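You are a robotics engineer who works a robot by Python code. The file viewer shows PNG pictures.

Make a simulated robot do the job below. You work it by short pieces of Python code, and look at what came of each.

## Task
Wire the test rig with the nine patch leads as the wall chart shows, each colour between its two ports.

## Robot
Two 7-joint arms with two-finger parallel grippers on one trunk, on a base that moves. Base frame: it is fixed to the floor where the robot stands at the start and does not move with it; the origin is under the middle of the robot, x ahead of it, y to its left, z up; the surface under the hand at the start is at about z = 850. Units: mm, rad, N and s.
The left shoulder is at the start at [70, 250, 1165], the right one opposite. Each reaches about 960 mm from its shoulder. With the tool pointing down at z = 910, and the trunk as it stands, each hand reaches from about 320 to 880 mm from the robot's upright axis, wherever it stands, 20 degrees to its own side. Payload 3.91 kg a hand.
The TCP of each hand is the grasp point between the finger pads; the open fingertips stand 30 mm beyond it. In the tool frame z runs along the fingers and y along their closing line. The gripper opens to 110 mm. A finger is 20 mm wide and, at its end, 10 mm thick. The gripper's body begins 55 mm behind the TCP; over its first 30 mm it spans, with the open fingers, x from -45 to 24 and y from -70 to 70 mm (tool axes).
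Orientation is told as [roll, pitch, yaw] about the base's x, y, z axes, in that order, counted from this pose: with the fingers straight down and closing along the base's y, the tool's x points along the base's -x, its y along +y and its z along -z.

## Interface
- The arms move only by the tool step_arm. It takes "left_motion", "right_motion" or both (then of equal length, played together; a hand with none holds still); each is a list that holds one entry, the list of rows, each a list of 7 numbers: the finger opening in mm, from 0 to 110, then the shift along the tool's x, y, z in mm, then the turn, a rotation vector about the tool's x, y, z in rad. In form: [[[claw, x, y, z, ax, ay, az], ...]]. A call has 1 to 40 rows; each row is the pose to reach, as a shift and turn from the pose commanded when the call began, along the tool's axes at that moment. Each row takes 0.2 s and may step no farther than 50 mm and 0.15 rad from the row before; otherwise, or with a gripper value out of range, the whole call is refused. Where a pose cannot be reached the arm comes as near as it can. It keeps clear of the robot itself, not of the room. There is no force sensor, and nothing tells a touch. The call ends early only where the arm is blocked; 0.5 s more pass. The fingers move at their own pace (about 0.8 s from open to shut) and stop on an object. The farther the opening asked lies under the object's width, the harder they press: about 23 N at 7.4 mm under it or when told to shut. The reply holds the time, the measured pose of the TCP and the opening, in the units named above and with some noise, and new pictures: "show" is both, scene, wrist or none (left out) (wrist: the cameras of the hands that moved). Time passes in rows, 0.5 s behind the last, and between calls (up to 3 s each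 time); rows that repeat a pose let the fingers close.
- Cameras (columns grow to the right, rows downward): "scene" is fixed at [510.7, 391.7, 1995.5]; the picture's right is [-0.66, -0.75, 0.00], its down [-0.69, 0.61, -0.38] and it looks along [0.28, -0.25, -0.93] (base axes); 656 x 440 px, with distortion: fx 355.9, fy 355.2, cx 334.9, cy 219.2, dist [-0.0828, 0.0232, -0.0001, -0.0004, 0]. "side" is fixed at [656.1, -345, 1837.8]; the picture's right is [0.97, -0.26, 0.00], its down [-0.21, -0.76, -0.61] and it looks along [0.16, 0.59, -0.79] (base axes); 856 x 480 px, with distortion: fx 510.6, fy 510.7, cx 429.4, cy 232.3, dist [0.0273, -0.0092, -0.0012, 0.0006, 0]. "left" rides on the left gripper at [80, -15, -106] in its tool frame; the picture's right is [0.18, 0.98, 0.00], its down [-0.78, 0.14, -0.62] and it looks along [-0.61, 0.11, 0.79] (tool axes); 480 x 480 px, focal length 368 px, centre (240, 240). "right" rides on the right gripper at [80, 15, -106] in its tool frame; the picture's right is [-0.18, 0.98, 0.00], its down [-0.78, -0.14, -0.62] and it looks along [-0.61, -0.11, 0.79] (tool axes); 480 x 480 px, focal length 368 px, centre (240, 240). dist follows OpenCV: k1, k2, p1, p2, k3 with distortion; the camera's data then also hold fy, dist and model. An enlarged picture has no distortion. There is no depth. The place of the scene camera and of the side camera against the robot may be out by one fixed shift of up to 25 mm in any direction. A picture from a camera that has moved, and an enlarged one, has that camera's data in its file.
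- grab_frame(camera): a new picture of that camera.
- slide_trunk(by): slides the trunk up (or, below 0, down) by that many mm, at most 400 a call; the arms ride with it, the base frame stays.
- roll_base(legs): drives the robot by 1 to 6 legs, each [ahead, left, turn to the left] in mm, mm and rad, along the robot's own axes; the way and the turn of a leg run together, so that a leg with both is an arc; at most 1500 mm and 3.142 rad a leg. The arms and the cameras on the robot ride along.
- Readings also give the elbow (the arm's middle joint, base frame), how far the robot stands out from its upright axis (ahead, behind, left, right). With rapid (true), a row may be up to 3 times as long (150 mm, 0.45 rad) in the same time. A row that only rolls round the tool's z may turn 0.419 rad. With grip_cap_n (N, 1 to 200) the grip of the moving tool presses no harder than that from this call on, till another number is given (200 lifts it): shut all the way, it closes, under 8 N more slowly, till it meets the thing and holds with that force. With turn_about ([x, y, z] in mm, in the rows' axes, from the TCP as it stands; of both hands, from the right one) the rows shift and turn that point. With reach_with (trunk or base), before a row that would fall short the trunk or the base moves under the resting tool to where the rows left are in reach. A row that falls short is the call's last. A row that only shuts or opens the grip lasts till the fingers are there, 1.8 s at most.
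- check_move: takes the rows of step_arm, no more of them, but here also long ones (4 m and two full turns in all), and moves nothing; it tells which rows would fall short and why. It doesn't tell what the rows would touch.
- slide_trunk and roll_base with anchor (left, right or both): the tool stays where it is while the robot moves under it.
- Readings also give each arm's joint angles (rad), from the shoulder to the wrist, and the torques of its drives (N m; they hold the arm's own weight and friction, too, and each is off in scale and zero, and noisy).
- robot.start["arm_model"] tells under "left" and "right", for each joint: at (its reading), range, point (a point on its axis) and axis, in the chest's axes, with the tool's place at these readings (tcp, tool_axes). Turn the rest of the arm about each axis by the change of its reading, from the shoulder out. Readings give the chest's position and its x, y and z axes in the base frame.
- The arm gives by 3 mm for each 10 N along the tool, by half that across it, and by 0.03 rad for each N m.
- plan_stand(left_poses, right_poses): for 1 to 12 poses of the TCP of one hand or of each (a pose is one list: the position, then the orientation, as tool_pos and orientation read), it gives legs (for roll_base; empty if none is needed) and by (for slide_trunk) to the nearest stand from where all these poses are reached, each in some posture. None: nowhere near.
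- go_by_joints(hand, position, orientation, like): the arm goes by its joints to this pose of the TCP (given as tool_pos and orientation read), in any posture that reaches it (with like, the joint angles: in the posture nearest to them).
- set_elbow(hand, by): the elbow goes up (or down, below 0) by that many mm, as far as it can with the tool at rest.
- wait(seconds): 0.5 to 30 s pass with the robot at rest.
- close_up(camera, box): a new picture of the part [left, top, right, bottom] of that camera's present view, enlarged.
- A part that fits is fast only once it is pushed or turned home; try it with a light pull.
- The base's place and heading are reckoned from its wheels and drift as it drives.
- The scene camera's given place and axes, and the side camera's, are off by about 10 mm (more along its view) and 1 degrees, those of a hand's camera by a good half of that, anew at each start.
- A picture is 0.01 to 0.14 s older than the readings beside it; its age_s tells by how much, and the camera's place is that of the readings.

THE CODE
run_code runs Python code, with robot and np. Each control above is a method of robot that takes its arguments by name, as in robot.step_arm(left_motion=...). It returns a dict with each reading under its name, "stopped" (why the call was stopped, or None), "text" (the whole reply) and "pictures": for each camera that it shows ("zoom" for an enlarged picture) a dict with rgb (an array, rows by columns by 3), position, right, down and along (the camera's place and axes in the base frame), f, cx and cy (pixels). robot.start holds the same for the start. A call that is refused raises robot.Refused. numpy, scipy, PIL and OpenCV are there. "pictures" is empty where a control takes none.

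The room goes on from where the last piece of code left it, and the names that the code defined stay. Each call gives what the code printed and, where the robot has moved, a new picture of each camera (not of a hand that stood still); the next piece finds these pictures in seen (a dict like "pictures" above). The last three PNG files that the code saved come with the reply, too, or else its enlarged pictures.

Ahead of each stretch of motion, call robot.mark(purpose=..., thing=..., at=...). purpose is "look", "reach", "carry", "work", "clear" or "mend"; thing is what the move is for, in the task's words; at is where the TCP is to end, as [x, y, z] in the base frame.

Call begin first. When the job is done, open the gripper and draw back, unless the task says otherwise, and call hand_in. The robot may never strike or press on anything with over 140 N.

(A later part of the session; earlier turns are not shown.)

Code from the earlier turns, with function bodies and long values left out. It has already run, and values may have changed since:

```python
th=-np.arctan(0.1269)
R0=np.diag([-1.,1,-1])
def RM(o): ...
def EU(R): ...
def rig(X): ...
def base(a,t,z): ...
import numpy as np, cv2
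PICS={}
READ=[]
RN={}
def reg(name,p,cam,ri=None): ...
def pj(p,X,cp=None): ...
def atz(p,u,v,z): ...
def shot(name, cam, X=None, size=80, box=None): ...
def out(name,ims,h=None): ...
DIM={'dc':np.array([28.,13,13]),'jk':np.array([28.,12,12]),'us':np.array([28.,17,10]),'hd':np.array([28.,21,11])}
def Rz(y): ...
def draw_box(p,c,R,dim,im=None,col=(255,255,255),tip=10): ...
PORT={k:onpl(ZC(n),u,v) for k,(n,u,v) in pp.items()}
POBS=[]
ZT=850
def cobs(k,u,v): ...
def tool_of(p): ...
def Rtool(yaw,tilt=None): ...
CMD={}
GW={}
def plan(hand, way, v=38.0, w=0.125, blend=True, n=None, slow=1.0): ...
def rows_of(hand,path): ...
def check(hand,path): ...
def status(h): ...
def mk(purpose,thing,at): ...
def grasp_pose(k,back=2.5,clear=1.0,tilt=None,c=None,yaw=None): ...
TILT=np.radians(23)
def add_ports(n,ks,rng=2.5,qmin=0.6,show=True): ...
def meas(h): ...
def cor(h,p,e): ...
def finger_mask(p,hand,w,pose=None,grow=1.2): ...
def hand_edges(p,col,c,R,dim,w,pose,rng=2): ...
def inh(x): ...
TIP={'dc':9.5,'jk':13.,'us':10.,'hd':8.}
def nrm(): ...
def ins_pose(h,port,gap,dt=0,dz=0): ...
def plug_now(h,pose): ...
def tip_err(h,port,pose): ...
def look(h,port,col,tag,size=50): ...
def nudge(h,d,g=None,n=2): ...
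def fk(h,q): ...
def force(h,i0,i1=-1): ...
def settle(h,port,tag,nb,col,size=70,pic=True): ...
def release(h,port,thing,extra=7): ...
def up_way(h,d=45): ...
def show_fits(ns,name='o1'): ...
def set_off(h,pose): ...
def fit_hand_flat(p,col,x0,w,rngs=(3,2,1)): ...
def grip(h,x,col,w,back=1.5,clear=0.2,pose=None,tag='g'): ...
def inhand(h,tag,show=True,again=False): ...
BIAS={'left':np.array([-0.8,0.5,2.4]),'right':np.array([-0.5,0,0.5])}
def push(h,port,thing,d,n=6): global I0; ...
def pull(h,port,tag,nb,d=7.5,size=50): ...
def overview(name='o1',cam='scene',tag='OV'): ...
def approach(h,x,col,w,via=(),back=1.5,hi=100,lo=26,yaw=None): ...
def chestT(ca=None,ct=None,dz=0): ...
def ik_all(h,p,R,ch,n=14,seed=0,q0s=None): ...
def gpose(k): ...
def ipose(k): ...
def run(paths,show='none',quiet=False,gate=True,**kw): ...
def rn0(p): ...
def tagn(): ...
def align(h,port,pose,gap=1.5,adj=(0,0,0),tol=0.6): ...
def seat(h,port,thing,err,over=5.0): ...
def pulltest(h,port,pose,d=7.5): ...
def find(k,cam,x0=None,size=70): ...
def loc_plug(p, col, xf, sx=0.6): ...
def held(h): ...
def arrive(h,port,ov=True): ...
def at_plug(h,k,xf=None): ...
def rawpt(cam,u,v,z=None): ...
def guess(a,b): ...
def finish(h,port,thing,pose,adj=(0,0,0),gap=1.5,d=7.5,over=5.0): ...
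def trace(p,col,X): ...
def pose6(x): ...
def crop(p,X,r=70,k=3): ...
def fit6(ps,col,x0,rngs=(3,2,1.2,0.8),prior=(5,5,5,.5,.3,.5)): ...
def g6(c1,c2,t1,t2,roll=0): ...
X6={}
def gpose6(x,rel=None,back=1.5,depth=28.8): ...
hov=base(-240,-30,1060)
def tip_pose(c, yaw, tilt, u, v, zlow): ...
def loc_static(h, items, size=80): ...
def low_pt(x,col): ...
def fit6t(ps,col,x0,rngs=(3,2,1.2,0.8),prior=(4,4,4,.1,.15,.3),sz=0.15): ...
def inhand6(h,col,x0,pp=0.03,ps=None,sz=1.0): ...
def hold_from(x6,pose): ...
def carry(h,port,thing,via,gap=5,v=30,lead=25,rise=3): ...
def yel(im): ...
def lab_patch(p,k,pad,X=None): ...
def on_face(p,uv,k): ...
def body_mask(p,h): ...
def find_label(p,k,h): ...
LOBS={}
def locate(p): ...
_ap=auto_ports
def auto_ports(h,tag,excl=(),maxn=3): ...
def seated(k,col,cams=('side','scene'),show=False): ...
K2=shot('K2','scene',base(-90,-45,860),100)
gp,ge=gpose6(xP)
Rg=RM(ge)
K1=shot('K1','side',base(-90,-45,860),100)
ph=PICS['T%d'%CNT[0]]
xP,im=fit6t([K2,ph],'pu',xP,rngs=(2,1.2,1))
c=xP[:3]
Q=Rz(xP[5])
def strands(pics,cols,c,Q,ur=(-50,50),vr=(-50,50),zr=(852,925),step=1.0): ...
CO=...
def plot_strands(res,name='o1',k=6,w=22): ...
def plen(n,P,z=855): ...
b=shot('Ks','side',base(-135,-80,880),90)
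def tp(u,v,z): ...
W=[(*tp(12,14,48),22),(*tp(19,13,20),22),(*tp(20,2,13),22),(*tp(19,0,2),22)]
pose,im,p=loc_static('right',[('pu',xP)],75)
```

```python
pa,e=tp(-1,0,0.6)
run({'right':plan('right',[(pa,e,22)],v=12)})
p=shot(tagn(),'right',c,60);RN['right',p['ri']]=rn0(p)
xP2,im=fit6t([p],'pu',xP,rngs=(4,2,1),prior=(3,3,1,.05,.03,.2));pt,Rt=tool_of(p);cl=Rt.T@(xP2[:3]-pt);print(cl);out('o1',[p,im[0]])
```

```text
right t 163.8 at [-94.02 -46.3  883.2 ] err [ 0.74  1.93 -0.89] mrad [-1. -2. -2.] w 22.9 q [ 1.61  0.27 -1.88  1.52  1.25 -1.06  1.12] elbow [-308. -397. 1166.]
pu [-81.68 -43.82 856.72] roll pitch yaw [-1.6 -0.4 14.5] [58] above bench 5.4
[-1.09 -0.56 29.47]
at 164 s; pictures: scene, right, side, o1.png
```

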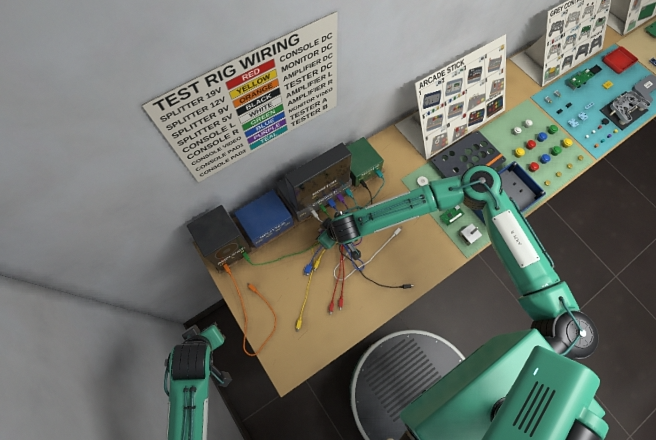

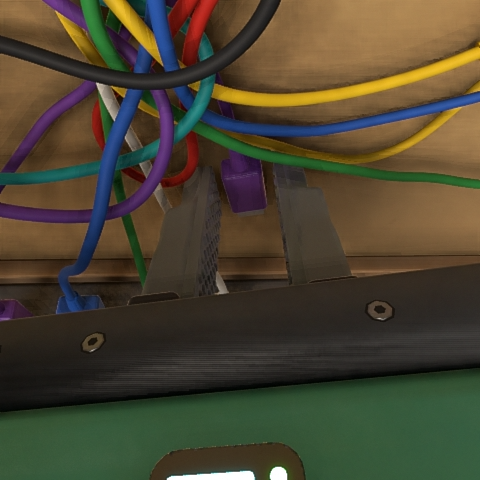

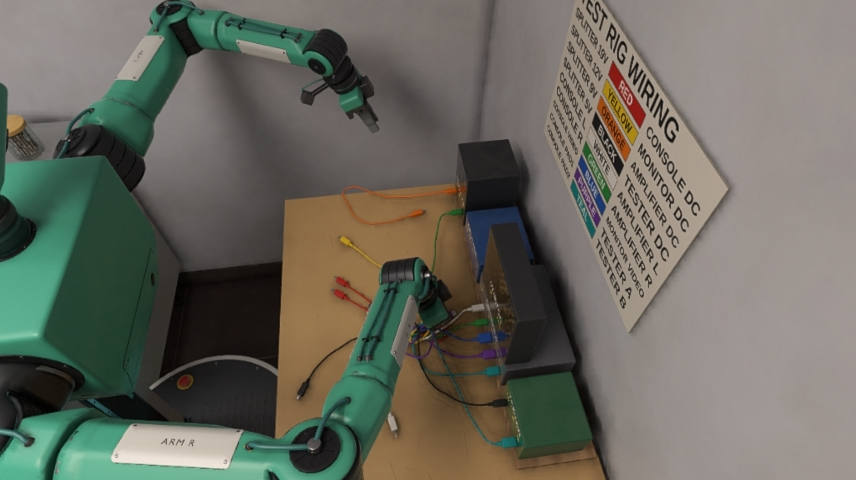

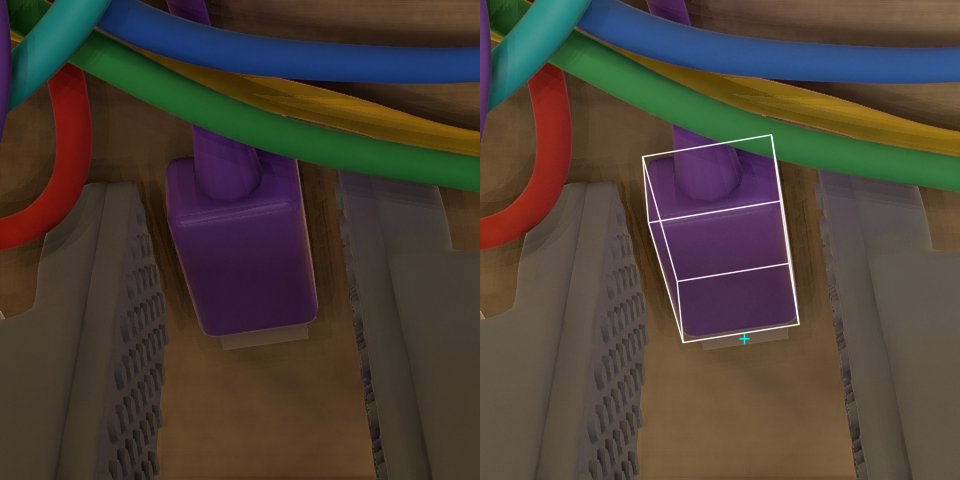

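```python
p0,R=CMD['right'];p1=p0+R[:,2]*0.8
run({'right':[(p1,R,22),(p1,R,0)]})
pose=auto_ports('right',tagn());x0=hold_from(xP2,pose);x0[2]=0;im=inhand6('right','pu',x0,pp=0.005,sz=0.6);out('o1',im)
assert 14<READ[-1]['w']['right']<16
y0=EU(R)[2];I0=len(READ)-1
mk('carry','purple lead',ins_pose('right','tes_A',4)[0])
run({'right':plan('right',[(base(-78,-22,893),[0,-TILT,y0+0.1],0),(base(-68,50,925),[0,-TILT,th+0.42],0)],v=22)})
out('o2',shot('OV','scene',box=[280,195,400,310]),700)
```

```text
right t 164.5 at [-94.75 -47.71 883.2 ] err [-0.29  0.44 -0.16] mrad [-1. -2. -2.] w 14.8 q [ 1.61  0.27 -1.88  1.52  1.25 -1.06  1.12] elbow [-302. -395. 1166.]
ports []
hold [-1.38 29.42] 0.0 18
right t 167.1 at [-68.65  50.86 924.5 ] err [-0.65  0.86 -0.5 ] mrad [ 1. -6. -3.] w 14.8 q [ 1.63  0.05 -1.83  1.26  1.39 -1.07  0.88] elbow [-297. -309. 1180.]
at 167 s; pictures: scene, right, side, o1.png, o2.png
```

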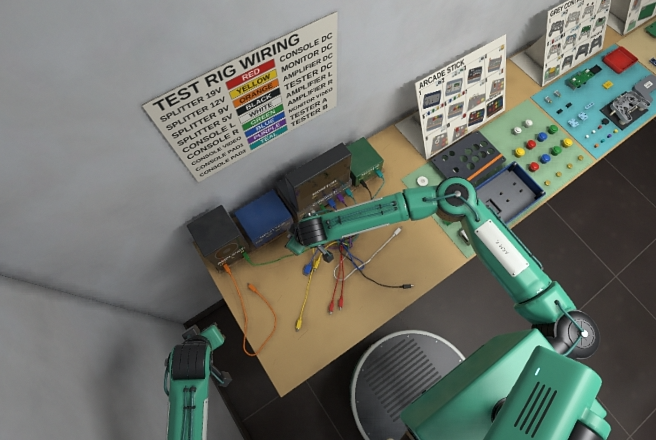

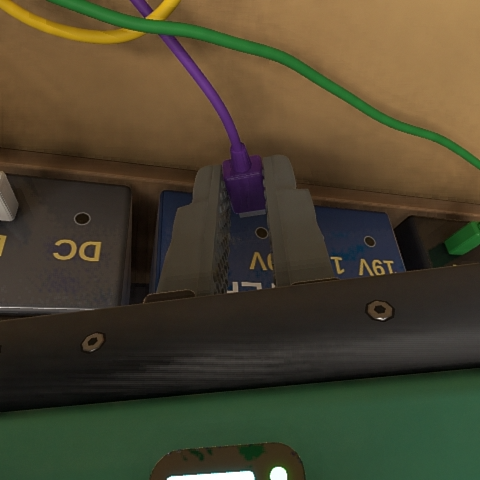

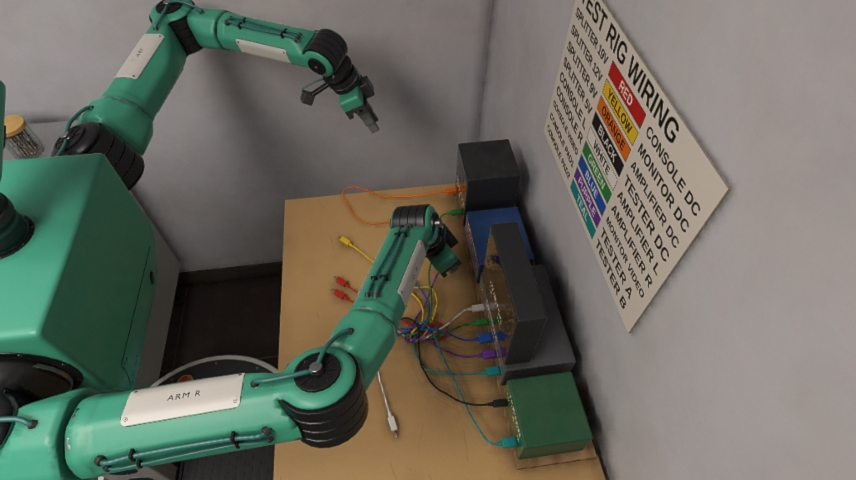

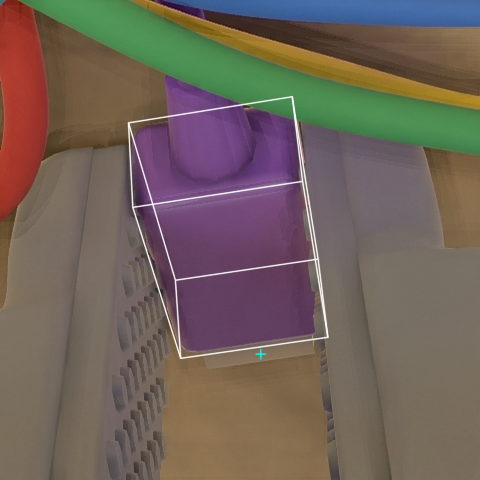

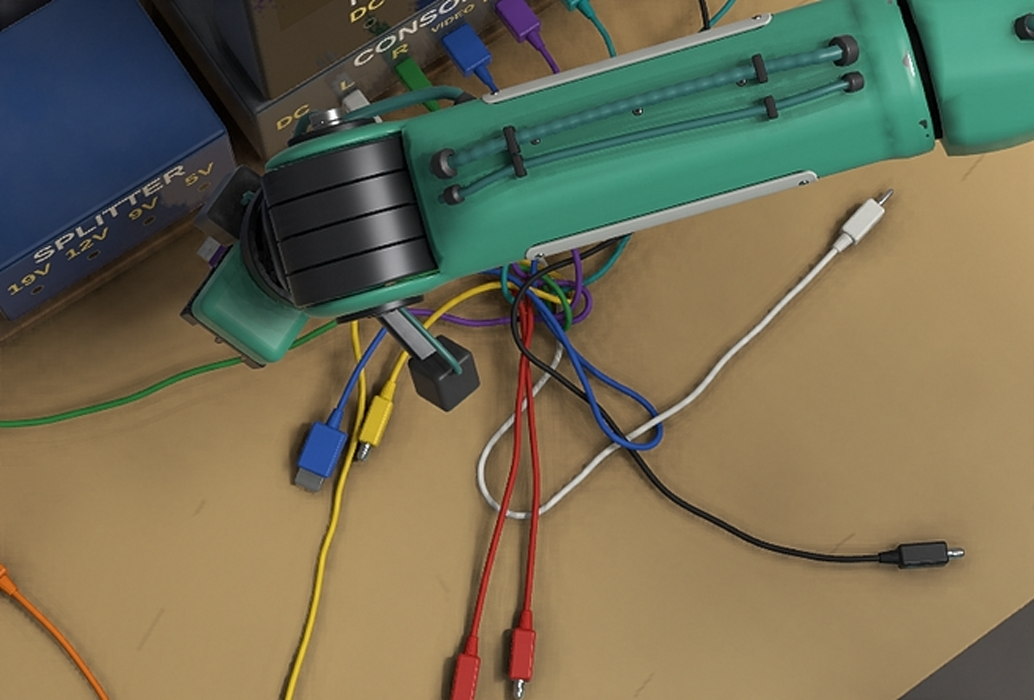

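```python
run({'right':plan('right',[(base(-72,15,985),[0,-TILT,th+0.15],0),(base(-80,-100,1000),[0,-TILT,th-0.25],0),(base(-78,-205,968),[0,-TILT,th-0.35],0)],v=25)})
out('o2',shot('OV','scene',box=[270,185,400,310]),700)
p=shot(tagn(),'right',plug_now('right',tool_of(reg('m_right',robot.grab_frame(camera='right')['pictures']['right'],'right')))[0],60);out('o1',draw_box(p,*plug_now('right',tool_of(p)),DIM['us'],tip=9));print(READ[-1]['tq']['right'],READ[-2]['tq']['right'])
```

```text
right t 170.5 at [ -78.09 -205.16  969.  ] err [-0.09 -0.16  1.  ] mrad [-0.  2.  2.] w 14.8 q [ 1.78  0.51 -1.9   1.62  1.33 -1.3   1.52] elbow [-344. -488. 1229.]
[27.05 -1.29  9.24 -3.58 -0.43 -0.24 -0.17] [29.53 -0.59  9.27 -2.53 -0.13  0.13 -0.17]
at 171 s; pictures: scene, right, side, o2.png, o1.png
```

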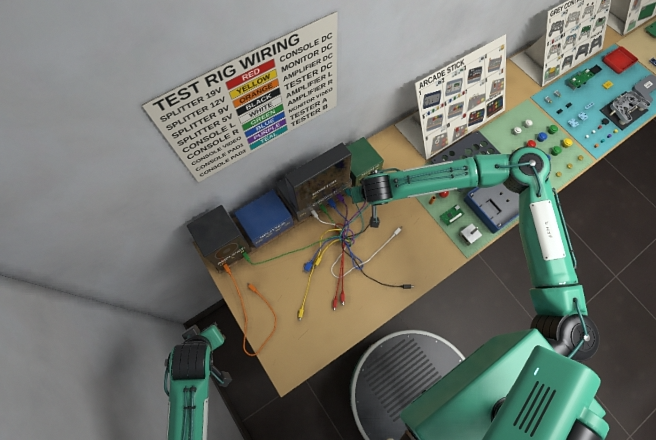

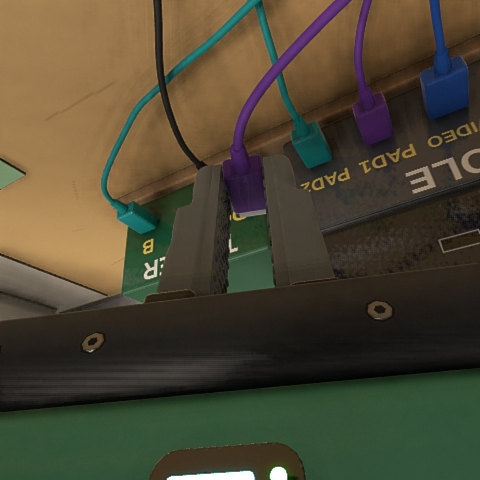

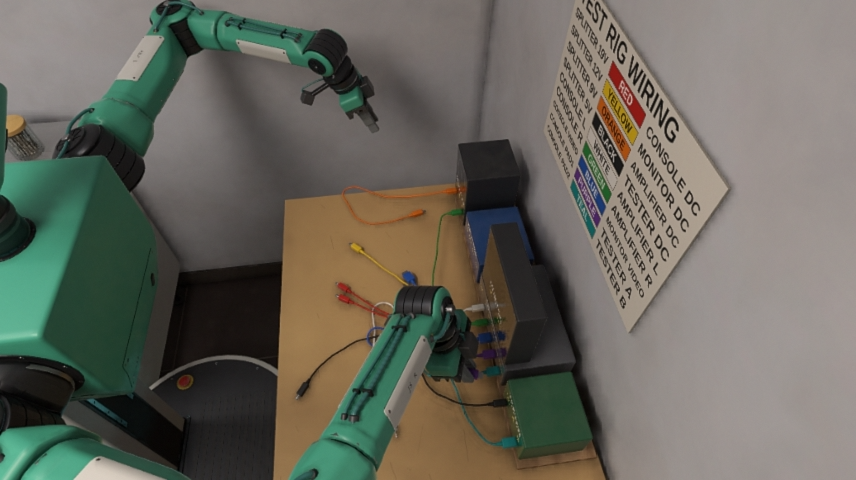

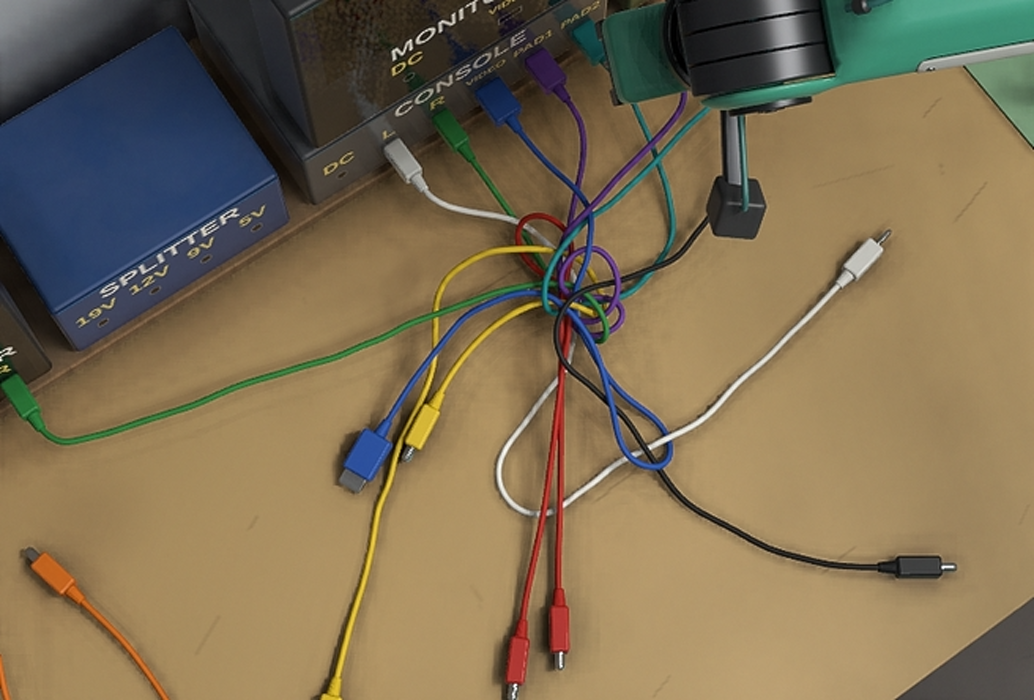

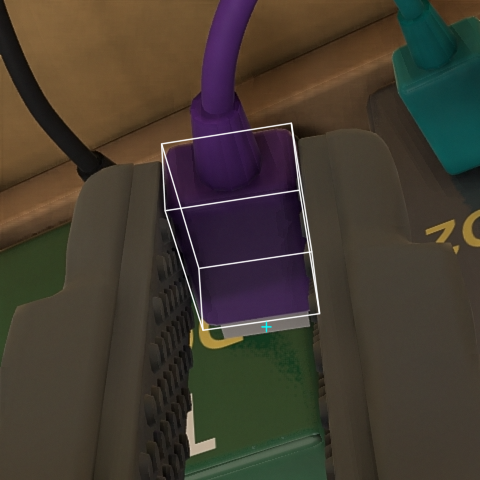

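```python
BIAS['right']=np.array([-0.5,0.5,0.3])
path,ip=carry('right','tes_A','purple lead',[(base(-58,-275,948),th-0.08)],gap=4,lead=8,rise=2,v=20)
r=run({'right':path})
pose=arrive('right','tes_A',ov=False);out('o2',shot('OV','scene',box=[280,175,410,295]),600);print(READ[-1]['tq']['right'])
```

```text
right t 173.2 at [ -40.97 -286.44  915.1 ] err [-0.69  1.15  0.18] mrad [-2.  5.  1.] w 14.8 q [ 1.68  0.67 -1.92  1.54  1.33 -1.05  0.97] elbow [-370. -541. 1192.]
ports []
labels [('tes_DC', 0.8, [-0.2, -0.8]), ('tes_A', 0.7, [-0.4, -1.0])]
tip err [-3.88  1.34  0.83] [-0.16  0.21  0.09]
true-cmd [-0.29  1.86  1.26]
[26.34 -1.    9.05 -2.6  -0.47  0.04 -0.1 ]
at 173 s; pictures: scene, right, side, o1.png, o2.png
```

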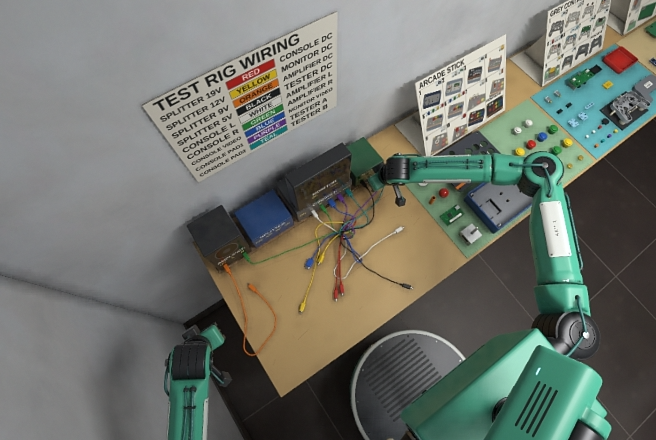

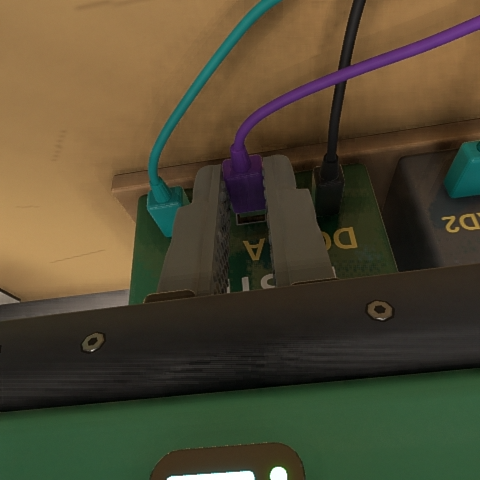

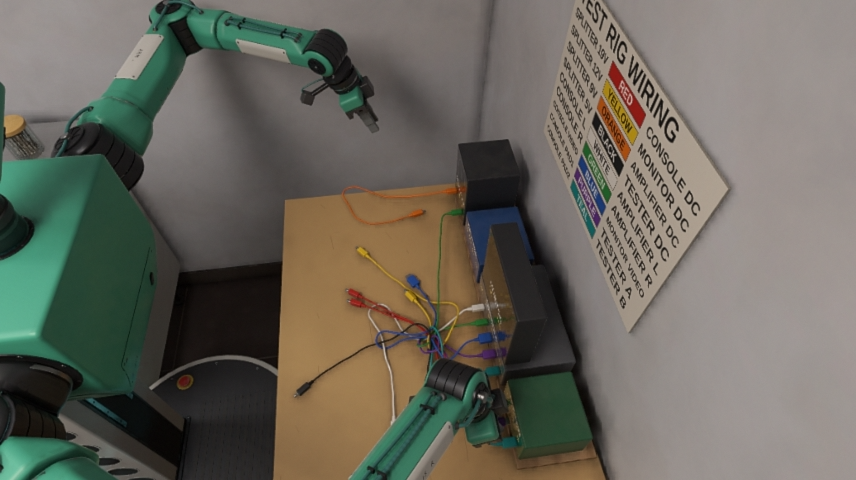

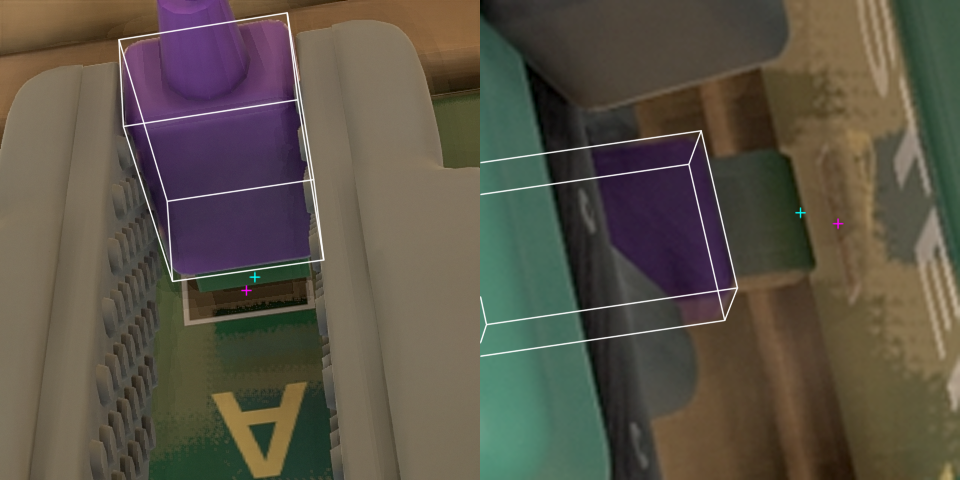

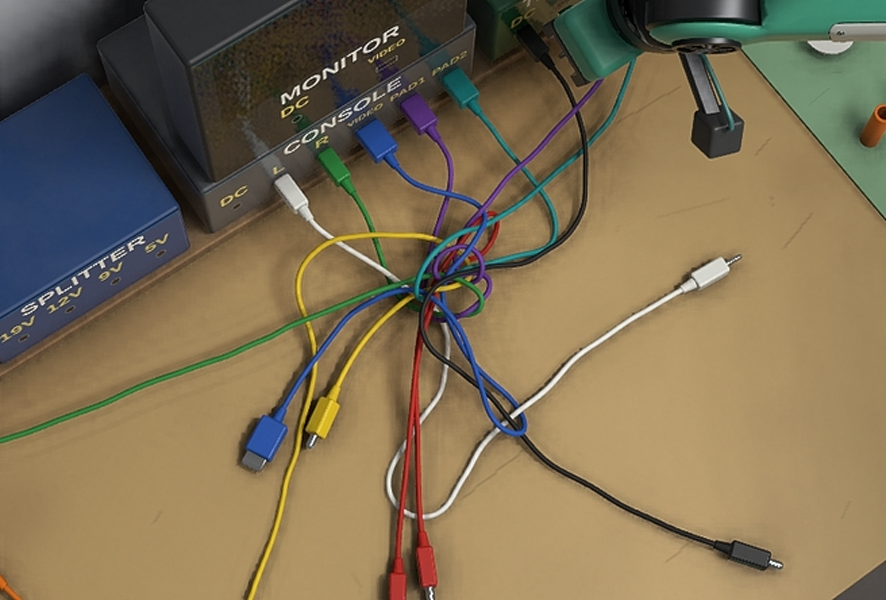

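```python
import inspect
def auto_ports(h,tag,excl=(),maxn=3):
    pose=_ap(h,tag,excl,maxn);p=PICS['m_'+h];key=(h,p['ri'])
    if not excl or sum((PICS[o[0]]['cam'],PICS[o[0]]['ri'])==key for o in POBS)>=2: return pose
    got=[];LOBS[key]=[]
    for k in PORT:
        if np.linalg.norm(PORT[k]-PORT[excl[0]])>110 or abs(PORT[k][2]-PORT[excl[0]][2])>80: continue
        u,v=pj(p,PORT[k]+[0,0,16])
        if not(10<u<470 and 10<v<330): continue
        q=shot(tag+'l'+k,h,PORT[k]+[0,0,16],42);uv,sc,d=find_label(q,k,h)
        if uv is None: continue
        got.append((k,round(sc,2),d.round(1).tolist()))
        if sc>0.66 and abs(d).max()<3.2: LOBS[key].append((q['name'],k,uv))
    print('labels',got);return locate(p)
TIP['hd']=9.
print(finish('right','tes_A','purple lead',pose,adj=(0.2,-0.3,0),d=8.3))
```

```text
ports []
labels [('tes_DC', 0.8, [0.2, 0.9]), ('tes_A', 0.64, [0.3, 1.2])]
at mouth [-0.68  0.04  0.39]
right t 175.8 at [ -27.89 -286.19  915.7 ] err [-4.48  2.41  2.  ] mrad [ 1. 16.  4.] w 14.8 q [ 1.67  0.64 -1.9   1.46  1.37 -1.05  0.92] elbow [-364. -532. 1185.]
force [15.13 -0.66 -2.61]
ports []
labels [('tes_DC', 0.79, [1.0, 0.0]), ('tes_A', 0.76, [1.0, 0.4]), ('tes_B', 0.4, [2.0, 2.0])]
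tip err [ 8.96  0.   -0.06] [-0.05  0.93  0.21]
true-cmd [-3.97  1.46  2.01]
ports []
labels [('tes_DC', 0.79, [0.8, 0.9]), ('tes_A', 0.8, [0.9, 1.2]), ('tes_B', 0.35, [1.8, 2.2])]
pull force [-0.17 -1.52 -0.13] depth 9.0 -> 8.7 true-cmd [3.73 1.46 1.92]
True
at 177 s; pictures: scene, right, side, o1.png
```

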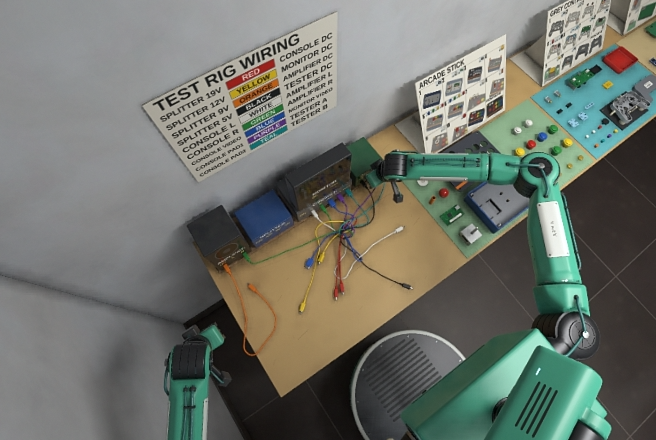

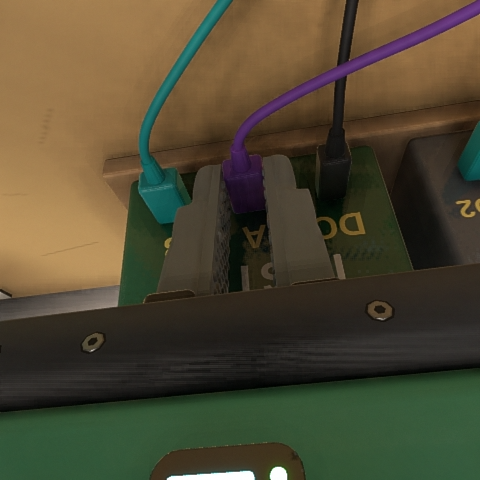

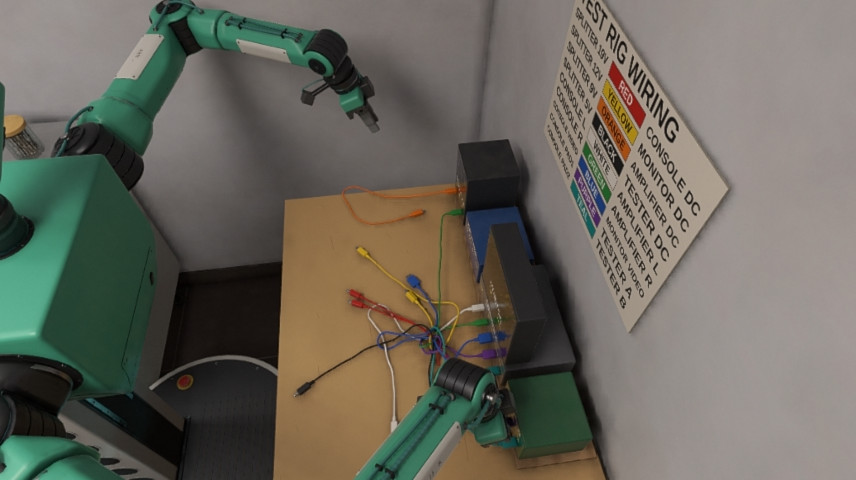

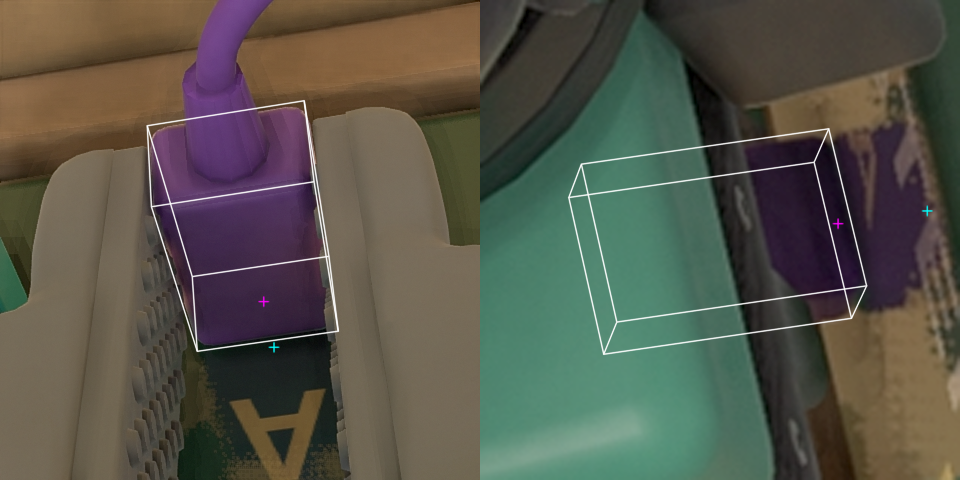

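```python
names=['plan','run','check','nudge','mk','release','up_way','approach','tip_pose','cor','set_off','rawpt','guess','find','fit6','fit6t','pose6','gpose6','shot','out','strands','plot_strands','loc_static','at_plug','grip','held','auto_ports','inhand6','hold_from','carry','arrive','finish','seat','pulltest','seated']
a=shot('OV','scene',box=[235,185,435,345]); out('o1',a,800)
b=shot('OS','side',box=[280,180,500,460]); out('o2',b,900)
c=shot('OS2','side',box=[335,235,445,325]); out('o3',c,800)
```

```text
at 177 s; pictures: o1.png, o2.png, o3.png
```

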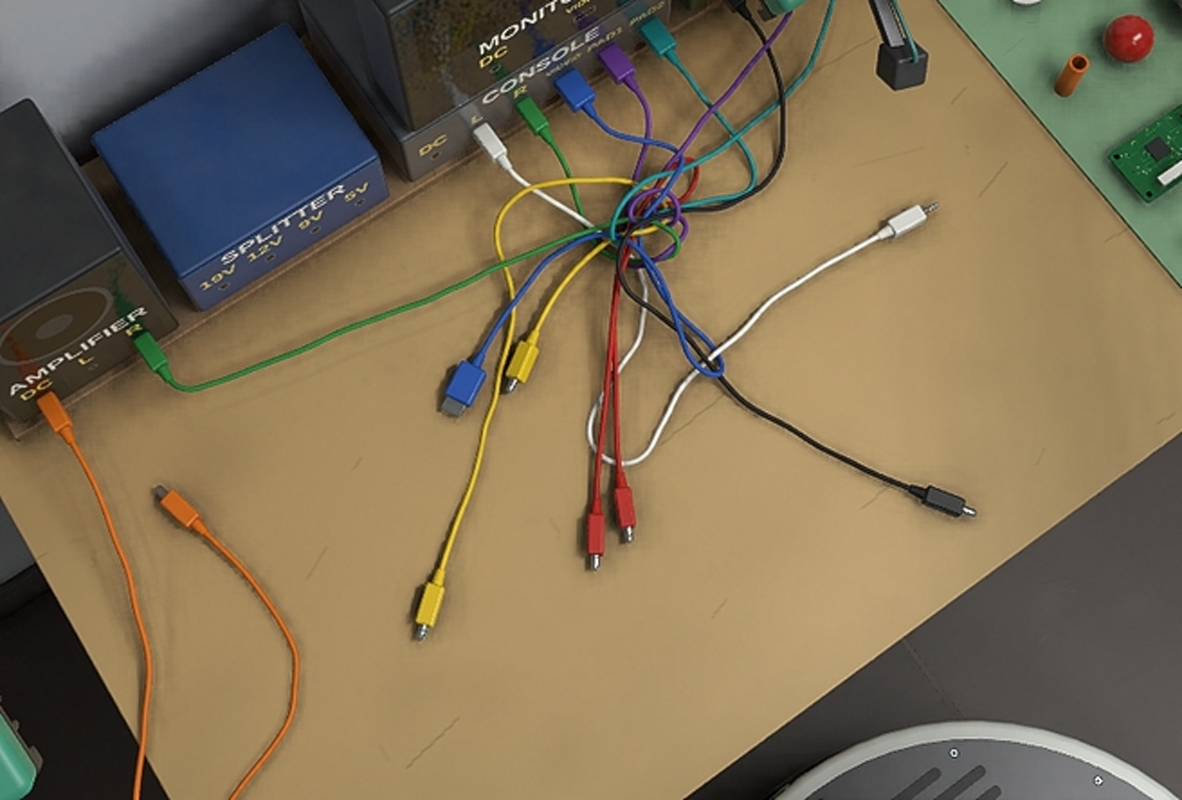

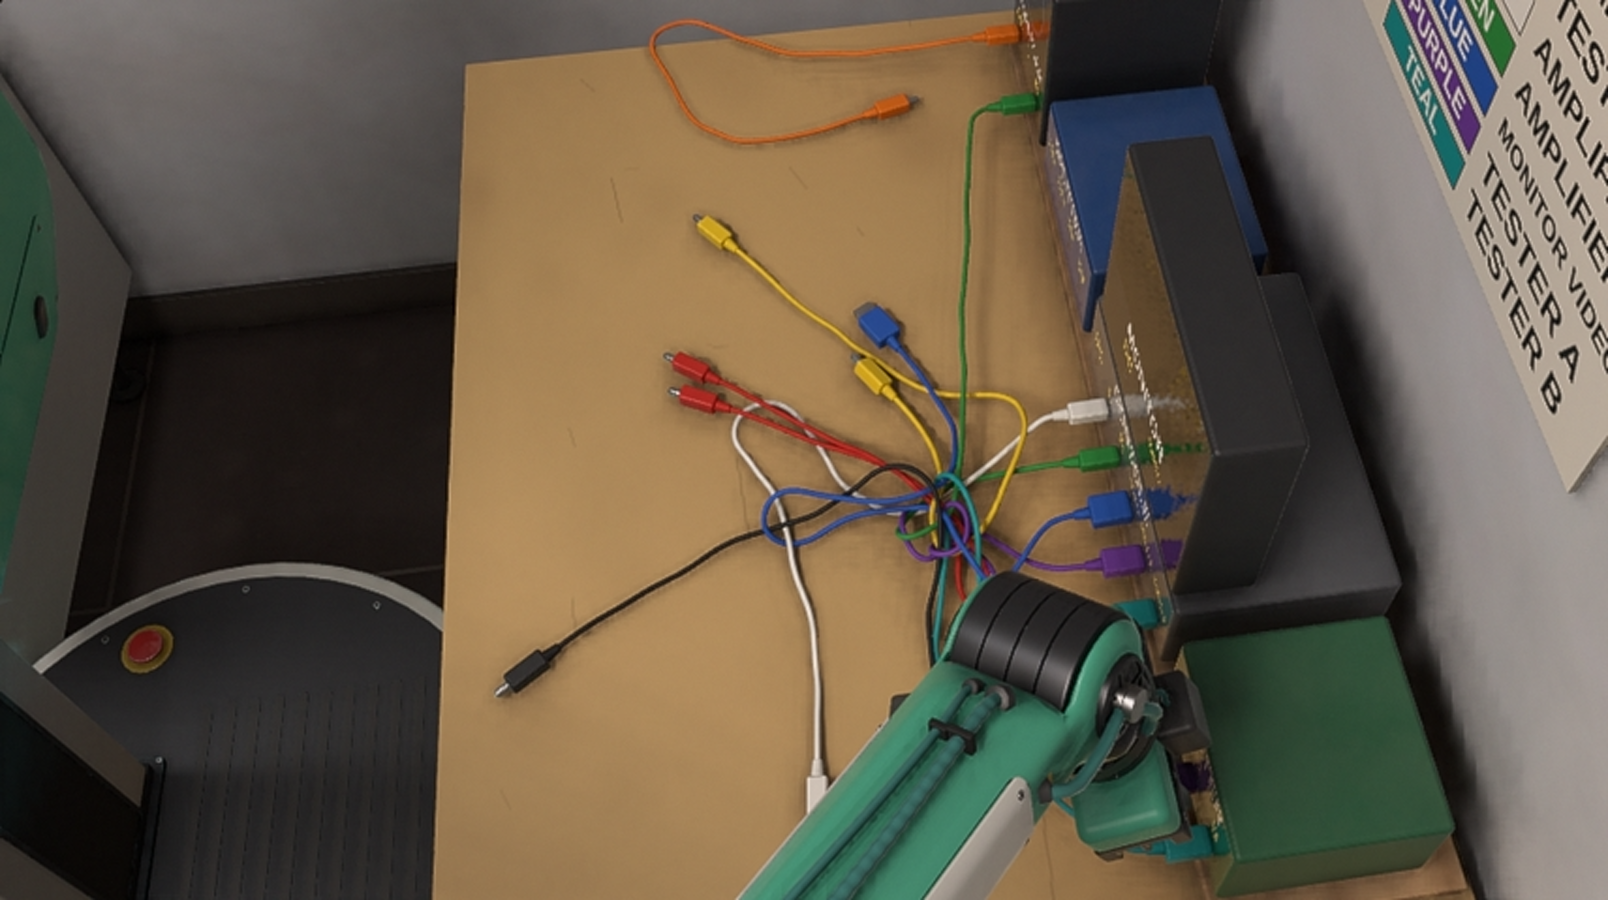

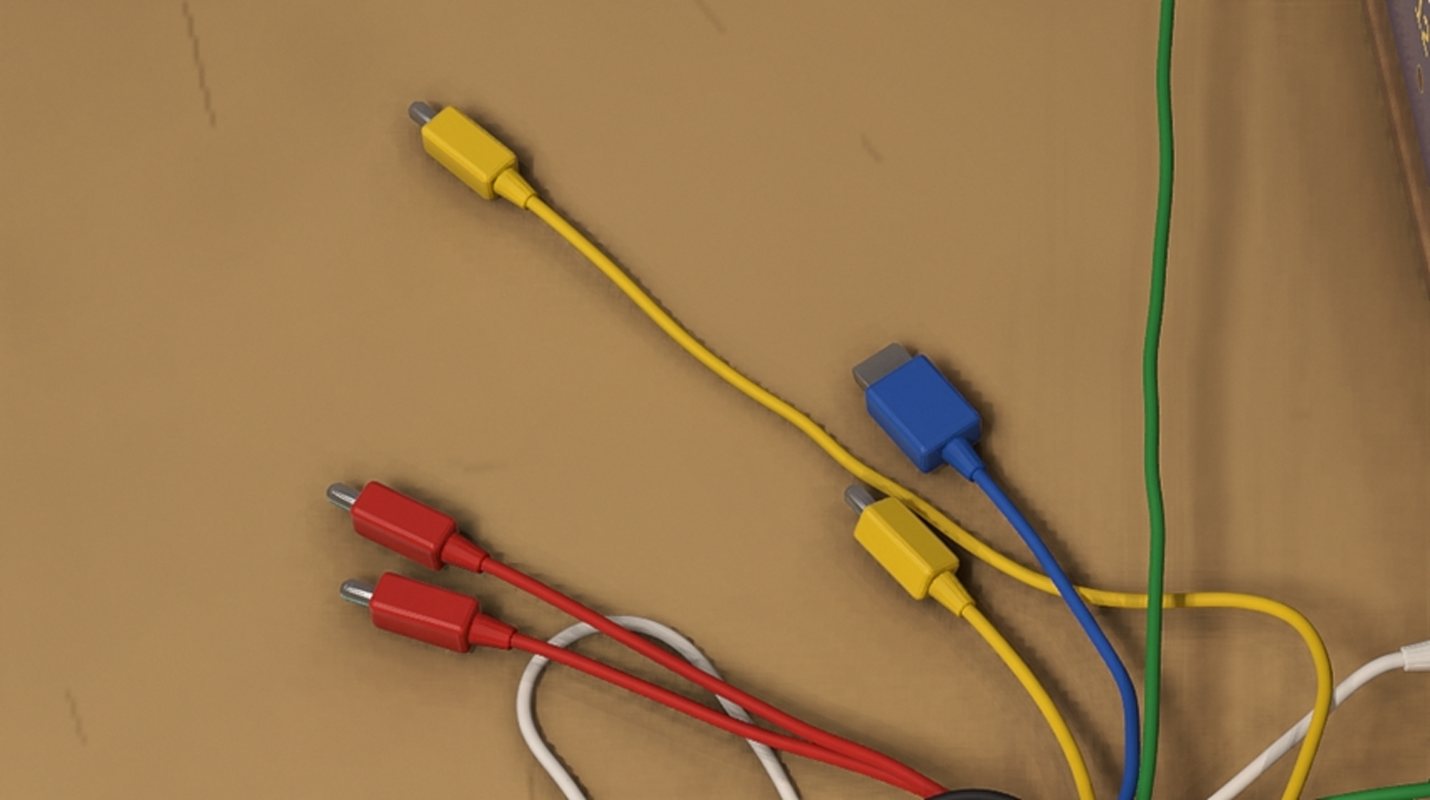

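```python
x0=guess(rawpt('side',406,281.6),rawpt('side',403,276.5))
print(rig(np.r_[x0[:2],ZT]),np.degrees(x0[2]))
```

```text
[-157.31   54.24  851.37] 102.75148853057274
at 177 s; pictures: none, as the robot has not moved
```

```python
def sraw(u,v,box=(335,235,445,325),W=1430): # pixel of the enlarged picture -> raw pixel
    s=(box[2]-box[0])/W; return box[0]+u*s,box[1]+v*s
a=PICS['OS2'];print(a['rgb'].shape)
k=a['rgb'].shape[0]/800
def zp(p,u,v,z=ZT+5,H=800): k=p['rgb'].shape[0]/H; return atz(p,u*k,v*k,z)
xb=guess(zp(a,922,412),zp(a,882,367)); print(rig(np.r_[xb[:2],ZT]),np.degrees(xb[2]-th))
c=np.r_[xb[:2],ZT+5]
ps=[shot(tagn(),'side',c,130),shot(tagn(),'scene',c,130)]
x6,ims=fit6t(ps,'bl',np.r_[c,0,0,xb[2]],rngs=(5,3,2,1.2,0.8))
x6b,ims2=fit6(ps,'bl',x6)
out('o2',ims+ims2,420)
res=strands(ps,['ye','bl','gr'],x6[:3],Rz(x6[5]));plot_strands(res,w=24)
```

```text
(479, 856, 3)
[-141.     52.61  851.37] 119.91484017609625
bl [-140.76   51.22  857.89] roll pitch yaw [  1.8   4.4 119.2] [54, 60] above bench 6.5
bl [-140.75   51.28  857.75] roll pitch yaw [  2.6   5.6 118.9] [54, 60] 0.27 above bench 6.4
at 177 s; pictures: o2.png, o1.png
```

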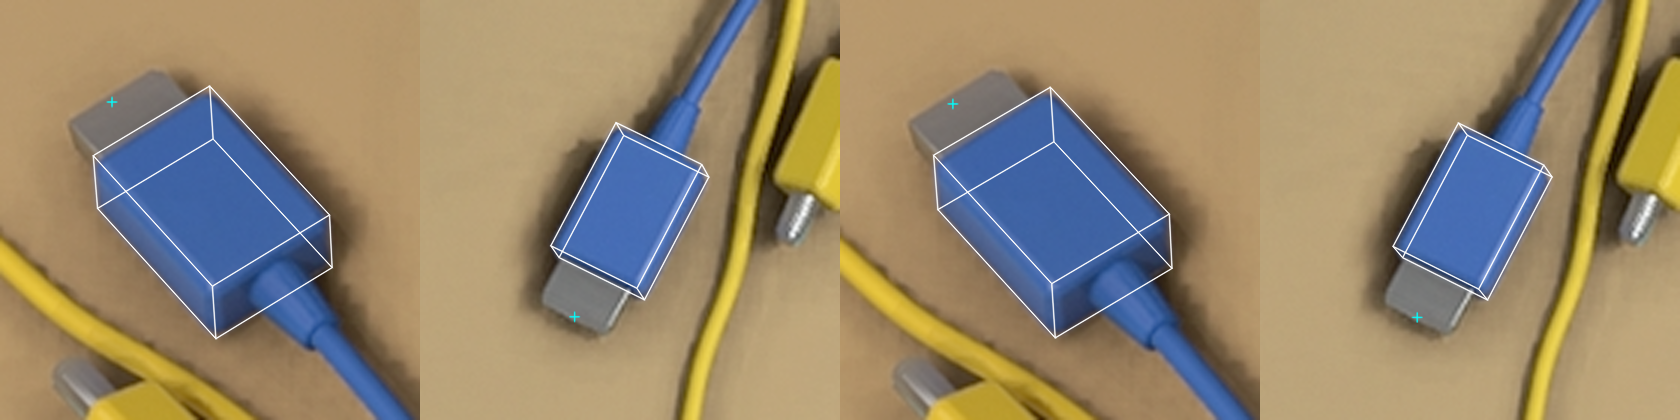

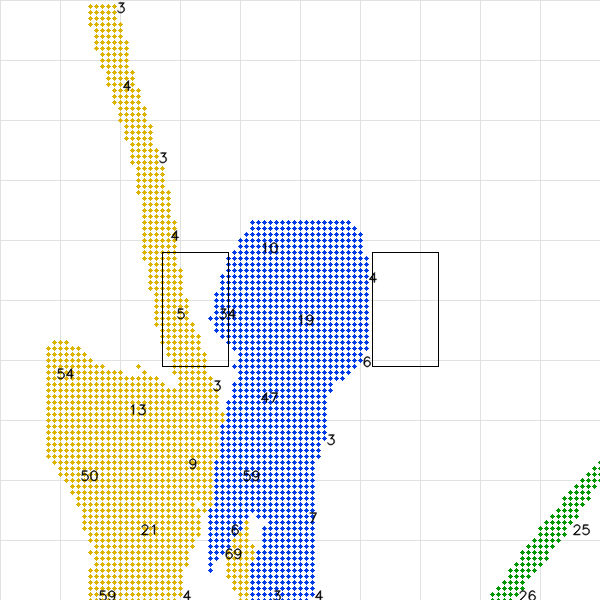

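```python
X6['blB']=x6.copy();h='right'
gp,ge=gpose6(x6,rad(26),back=2,depth=27);Q=Rz(x6[5]);Rg=RM(ge)
print('tilt',np.degrees(ge),'low corner',(gp+Rg[:,2]*30+Rg[:,0]*10)[2]-ZT)
hov=gp+Q[:,0]*24-Rg[:,2]*22
p0,R0=CMD[h];y0=EU(R0)[2]
GW0=GW[h];GW[h]=22
way=[up_way(h,55),(base(-125,-215,1010),[0,-TILT,th+rad(35)],22),(base(-150,-60,1005),[0,-TILT,th+rad(88)],22),(hov-Rg[:,2]*40+[0,0,22],ge,22),(hov,ge,22)]
GW[h]=GW0
path=plan(h,way);print(len(path));print(check(h,path))
```

```text
Traceback (most recent call last):
  File "code98", line 2, in <module>
    gp,ge=gpose6(x6,rad(26),back=2,depth=27);Q=Rz(x6[5]);Rg=RM(ge)
                    ^^^
NameError: name 'rad' is not defined
at 177 s; pictures: none, as the robot has not moved
```

```python
rad=np.radians
gp,ge=gpose6(x6,rad(26),back=2,depth=27);Q=Rz(x6[5]);Rg=RM(ge)
print('tilt',np.degrees(ge),'low corner',(gp+Rg[:,2]*30+Rg[:,0]*10)[2]-ZT)
hov=gp+Q[:,0]*24-Rg[:,2]*22
p0,R0=CMD[h];y0=EU(R0)[2]
GW0=GW[h];GW[h]=22
way=[up_way(h,55),(base(-125,-215,1010),[0,-TILT,th+rad(35)],22),(base(-150,-60,1005),[0,-TILT,th+rad(88)],22),(hov-Rg[:,2]*40+[0,0,22],ge,22),(hov,ge,22)]
path=plan(h,way);print(len(path));print(check(h,path))
GW[h]=GW0
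for k in PORT: print(k,rig(PORT[k]))
```

```text
tilt [  0.   -21.57 111.93] low corner 0.05412503009131342
24
every row is in reach
None
amp_DC [ -4.74 282.61 888.67]
amp_L [ -4.61 247.65 888.67]
amp_R [ -4.47 212.7  888.67]
sp19 [ -4.23 150.24 888.67]
sp12 [ -4.09 115.29 888.67]
sp9 [ -3.95  80.33 888.67]
sp5 [ -3.81  45.37 888.67]
con_DC [ -3.58 -14.61 888.67]
con_L [ -3.44 -49.56 888.67]
con_R [ -3.31 -84.52 888.67]
con_V [  -3.17 -119.47  888.67]
con_P1 [  -3.03 -154.43  888.67]
con_P2 [  -2.9  -189.39  888.67]
tes_DC [  -2.65 -251.98  888.67]
tes_A [  -2.52 -286.94  888.67]
tes_B [  -2.38 -321.89  888.67]
mon_DC [ -3.38 -67.07 963.62]
mon_V [  -3.1  -136.88  963.62]
at 177 s; pictures: scene, side
```

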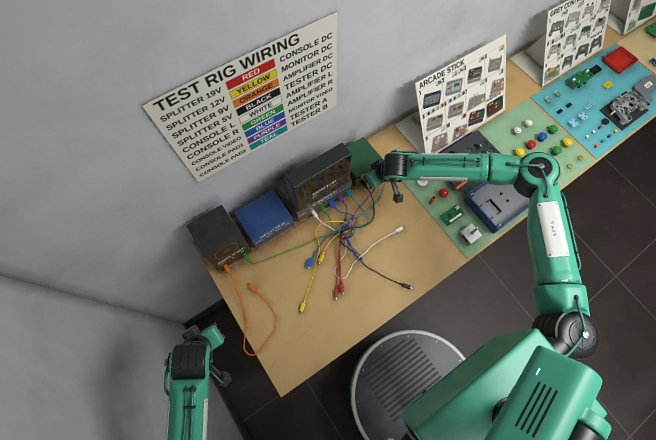

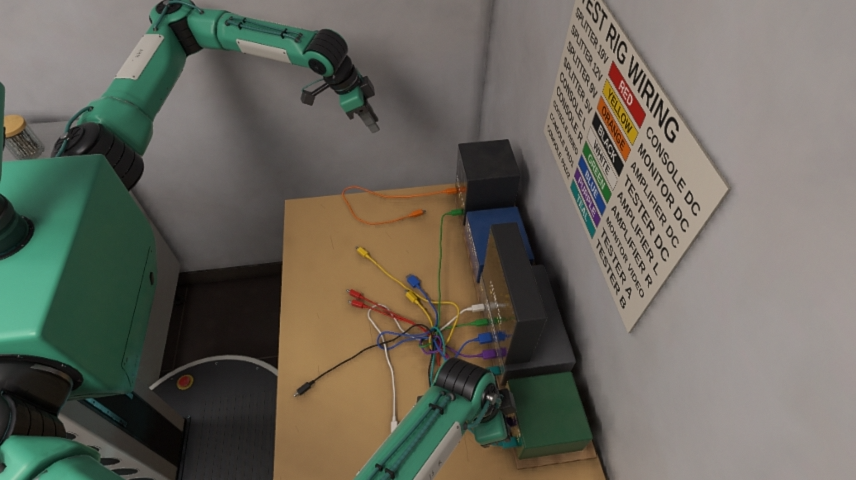

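```python
release(h,'tes_A','purple lead',6.4)
way[0]=up_way(h,55)
path=plan(h,way)
mk('reach','blue lead',gp);run({h:path})
pose,im,p=loc_static(h,[('bl',x6)],90)
ps=[shot(tagn(),'side',c,130),shot(tagn(),'scene',c,130)]
out('o1',[im,ps[0],ps[1]],520)
```

```text
Traceback (most recent call last):
  File "code100", line 4, in <module>
    mk('reach','blue lead',gp);run({h:path})
                               ~~~^^^^^^^^^^
  File "code41", line 14, in run
    r=robot.step_arm(**{h+'_motion':[rows_of(h,p)] for h,p in paths.items()},**({} if show=='none' else {'show':show}),**kw)
Refused: row 1 steps farther than a row can; nothing moved
at 177 s; pictures: scene, right, side
```

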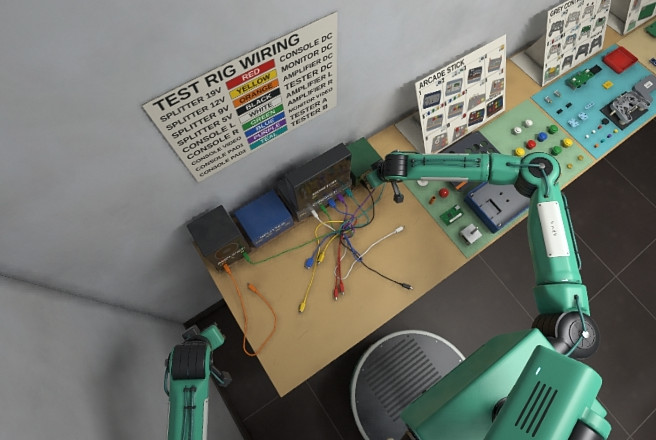

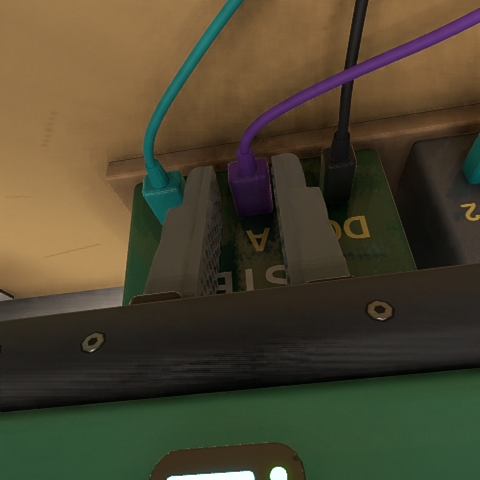

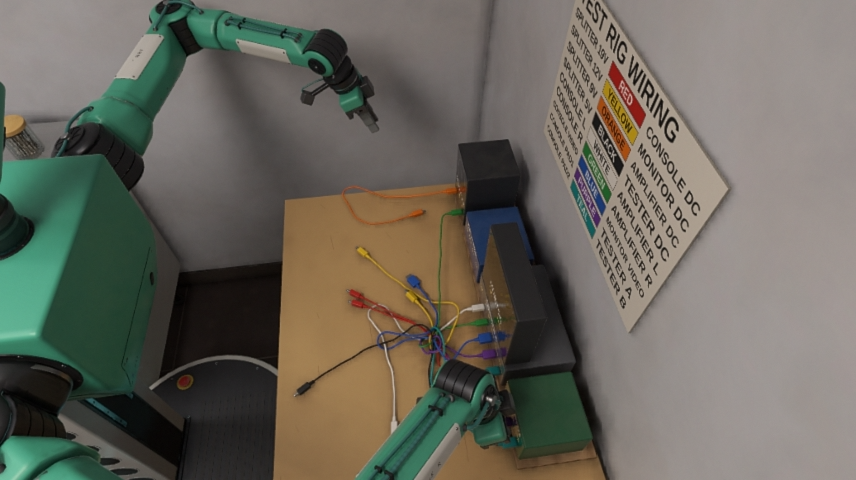

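```python
rows=np.array(rows_of(h,path));print(rows.round(2));print(np.linalg.norm(np.diff(np.r_[np.zeros((1,3)),rows[:,1:4]],axis=0),axis=1).round(1))
```

```text
[[  22.01   -0.63   -0.02   -8.6    -0.05   -0.8     0.01]
 [  22.01   -1.97   -0.03  -34.24   -0.05   -0.8     0.01]
 [  22.01    3.55    1.32  -64.51   -0.06   -0.79    0.  ]
 [  22.01   14.24   11.96  -85.12   -0.1    -0.7    -0.05]
 [  22.01   23.33   24.53  -98.8    -0.16   -0.61   -0.12]
 [  22.     31.79   38.32 -109.7    -0.21   -0.52   -0.19]
 [  22.     39.78   53.56 -118.49   -0.26   -0.43   -0.28]
 [  22.     46.95   70.84 -124.47   -0.31   -0.38   -0.37]
 [  22.     52.27   89.25 -126.75   -0.37   -0.37   -0.46]
 [  22.     56.86  107.89 -128.44   -0.44   -0.37   -0.55]
 [  22.     60.86  126.74 -129.72   -0.5    -0.36   -0.65]
 [  22.     64.3   145.81 -130.62   -0.57   -0.35   -0.75]
 [  22.     67.2   165.09 -131.14   -0.63   -0.34   -0.84]
 [  22.     69.53  184.6  -131.27   -0.7    -0.32   -0.94]
 [  22.     71.24  204.37 -130.96   -0.76   -0.31   -1.04]
 [  22.     72.25  224.44 -130.18   -0.82   -0.3    -1.13]
 [  22.     72.26  244.61 -127.9    -0.89   -0.28   -1.23]
 [  22.     71.5   264.64 -122.92   -0.95   -0.26   -1.33]
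 [  22.     70.71  284.88 -115.7    -1.01   -0.24   -1.43]
 [  22.     70.63  305.83 -105.61   -1.07   -0.22   -1.53]
 [  22.     73.84  328.02  -88.82   -1.11   -0.2    -1.62]
 [  22.     87.15  339.31  -62.87   -1.12   -0.2    -1.62]
 [  22.    100.36  343.13  -40.83   -1.12   -0.2    -1.62]
 [  22.    104.93  343.76  -33.42   -1.12   -0.2    -1.62]]
[ 8.6 25.7 30.8 25.5 20.7 19.5 19.3 19.6 19.3 19.3 19.3 19.4 19.5 19.7 19.8 20.1 20.3 20.6 21.5 23.3 28.  31.3 26.   8.7]
at 177 s; pictures: none, as the robot has not moved
```

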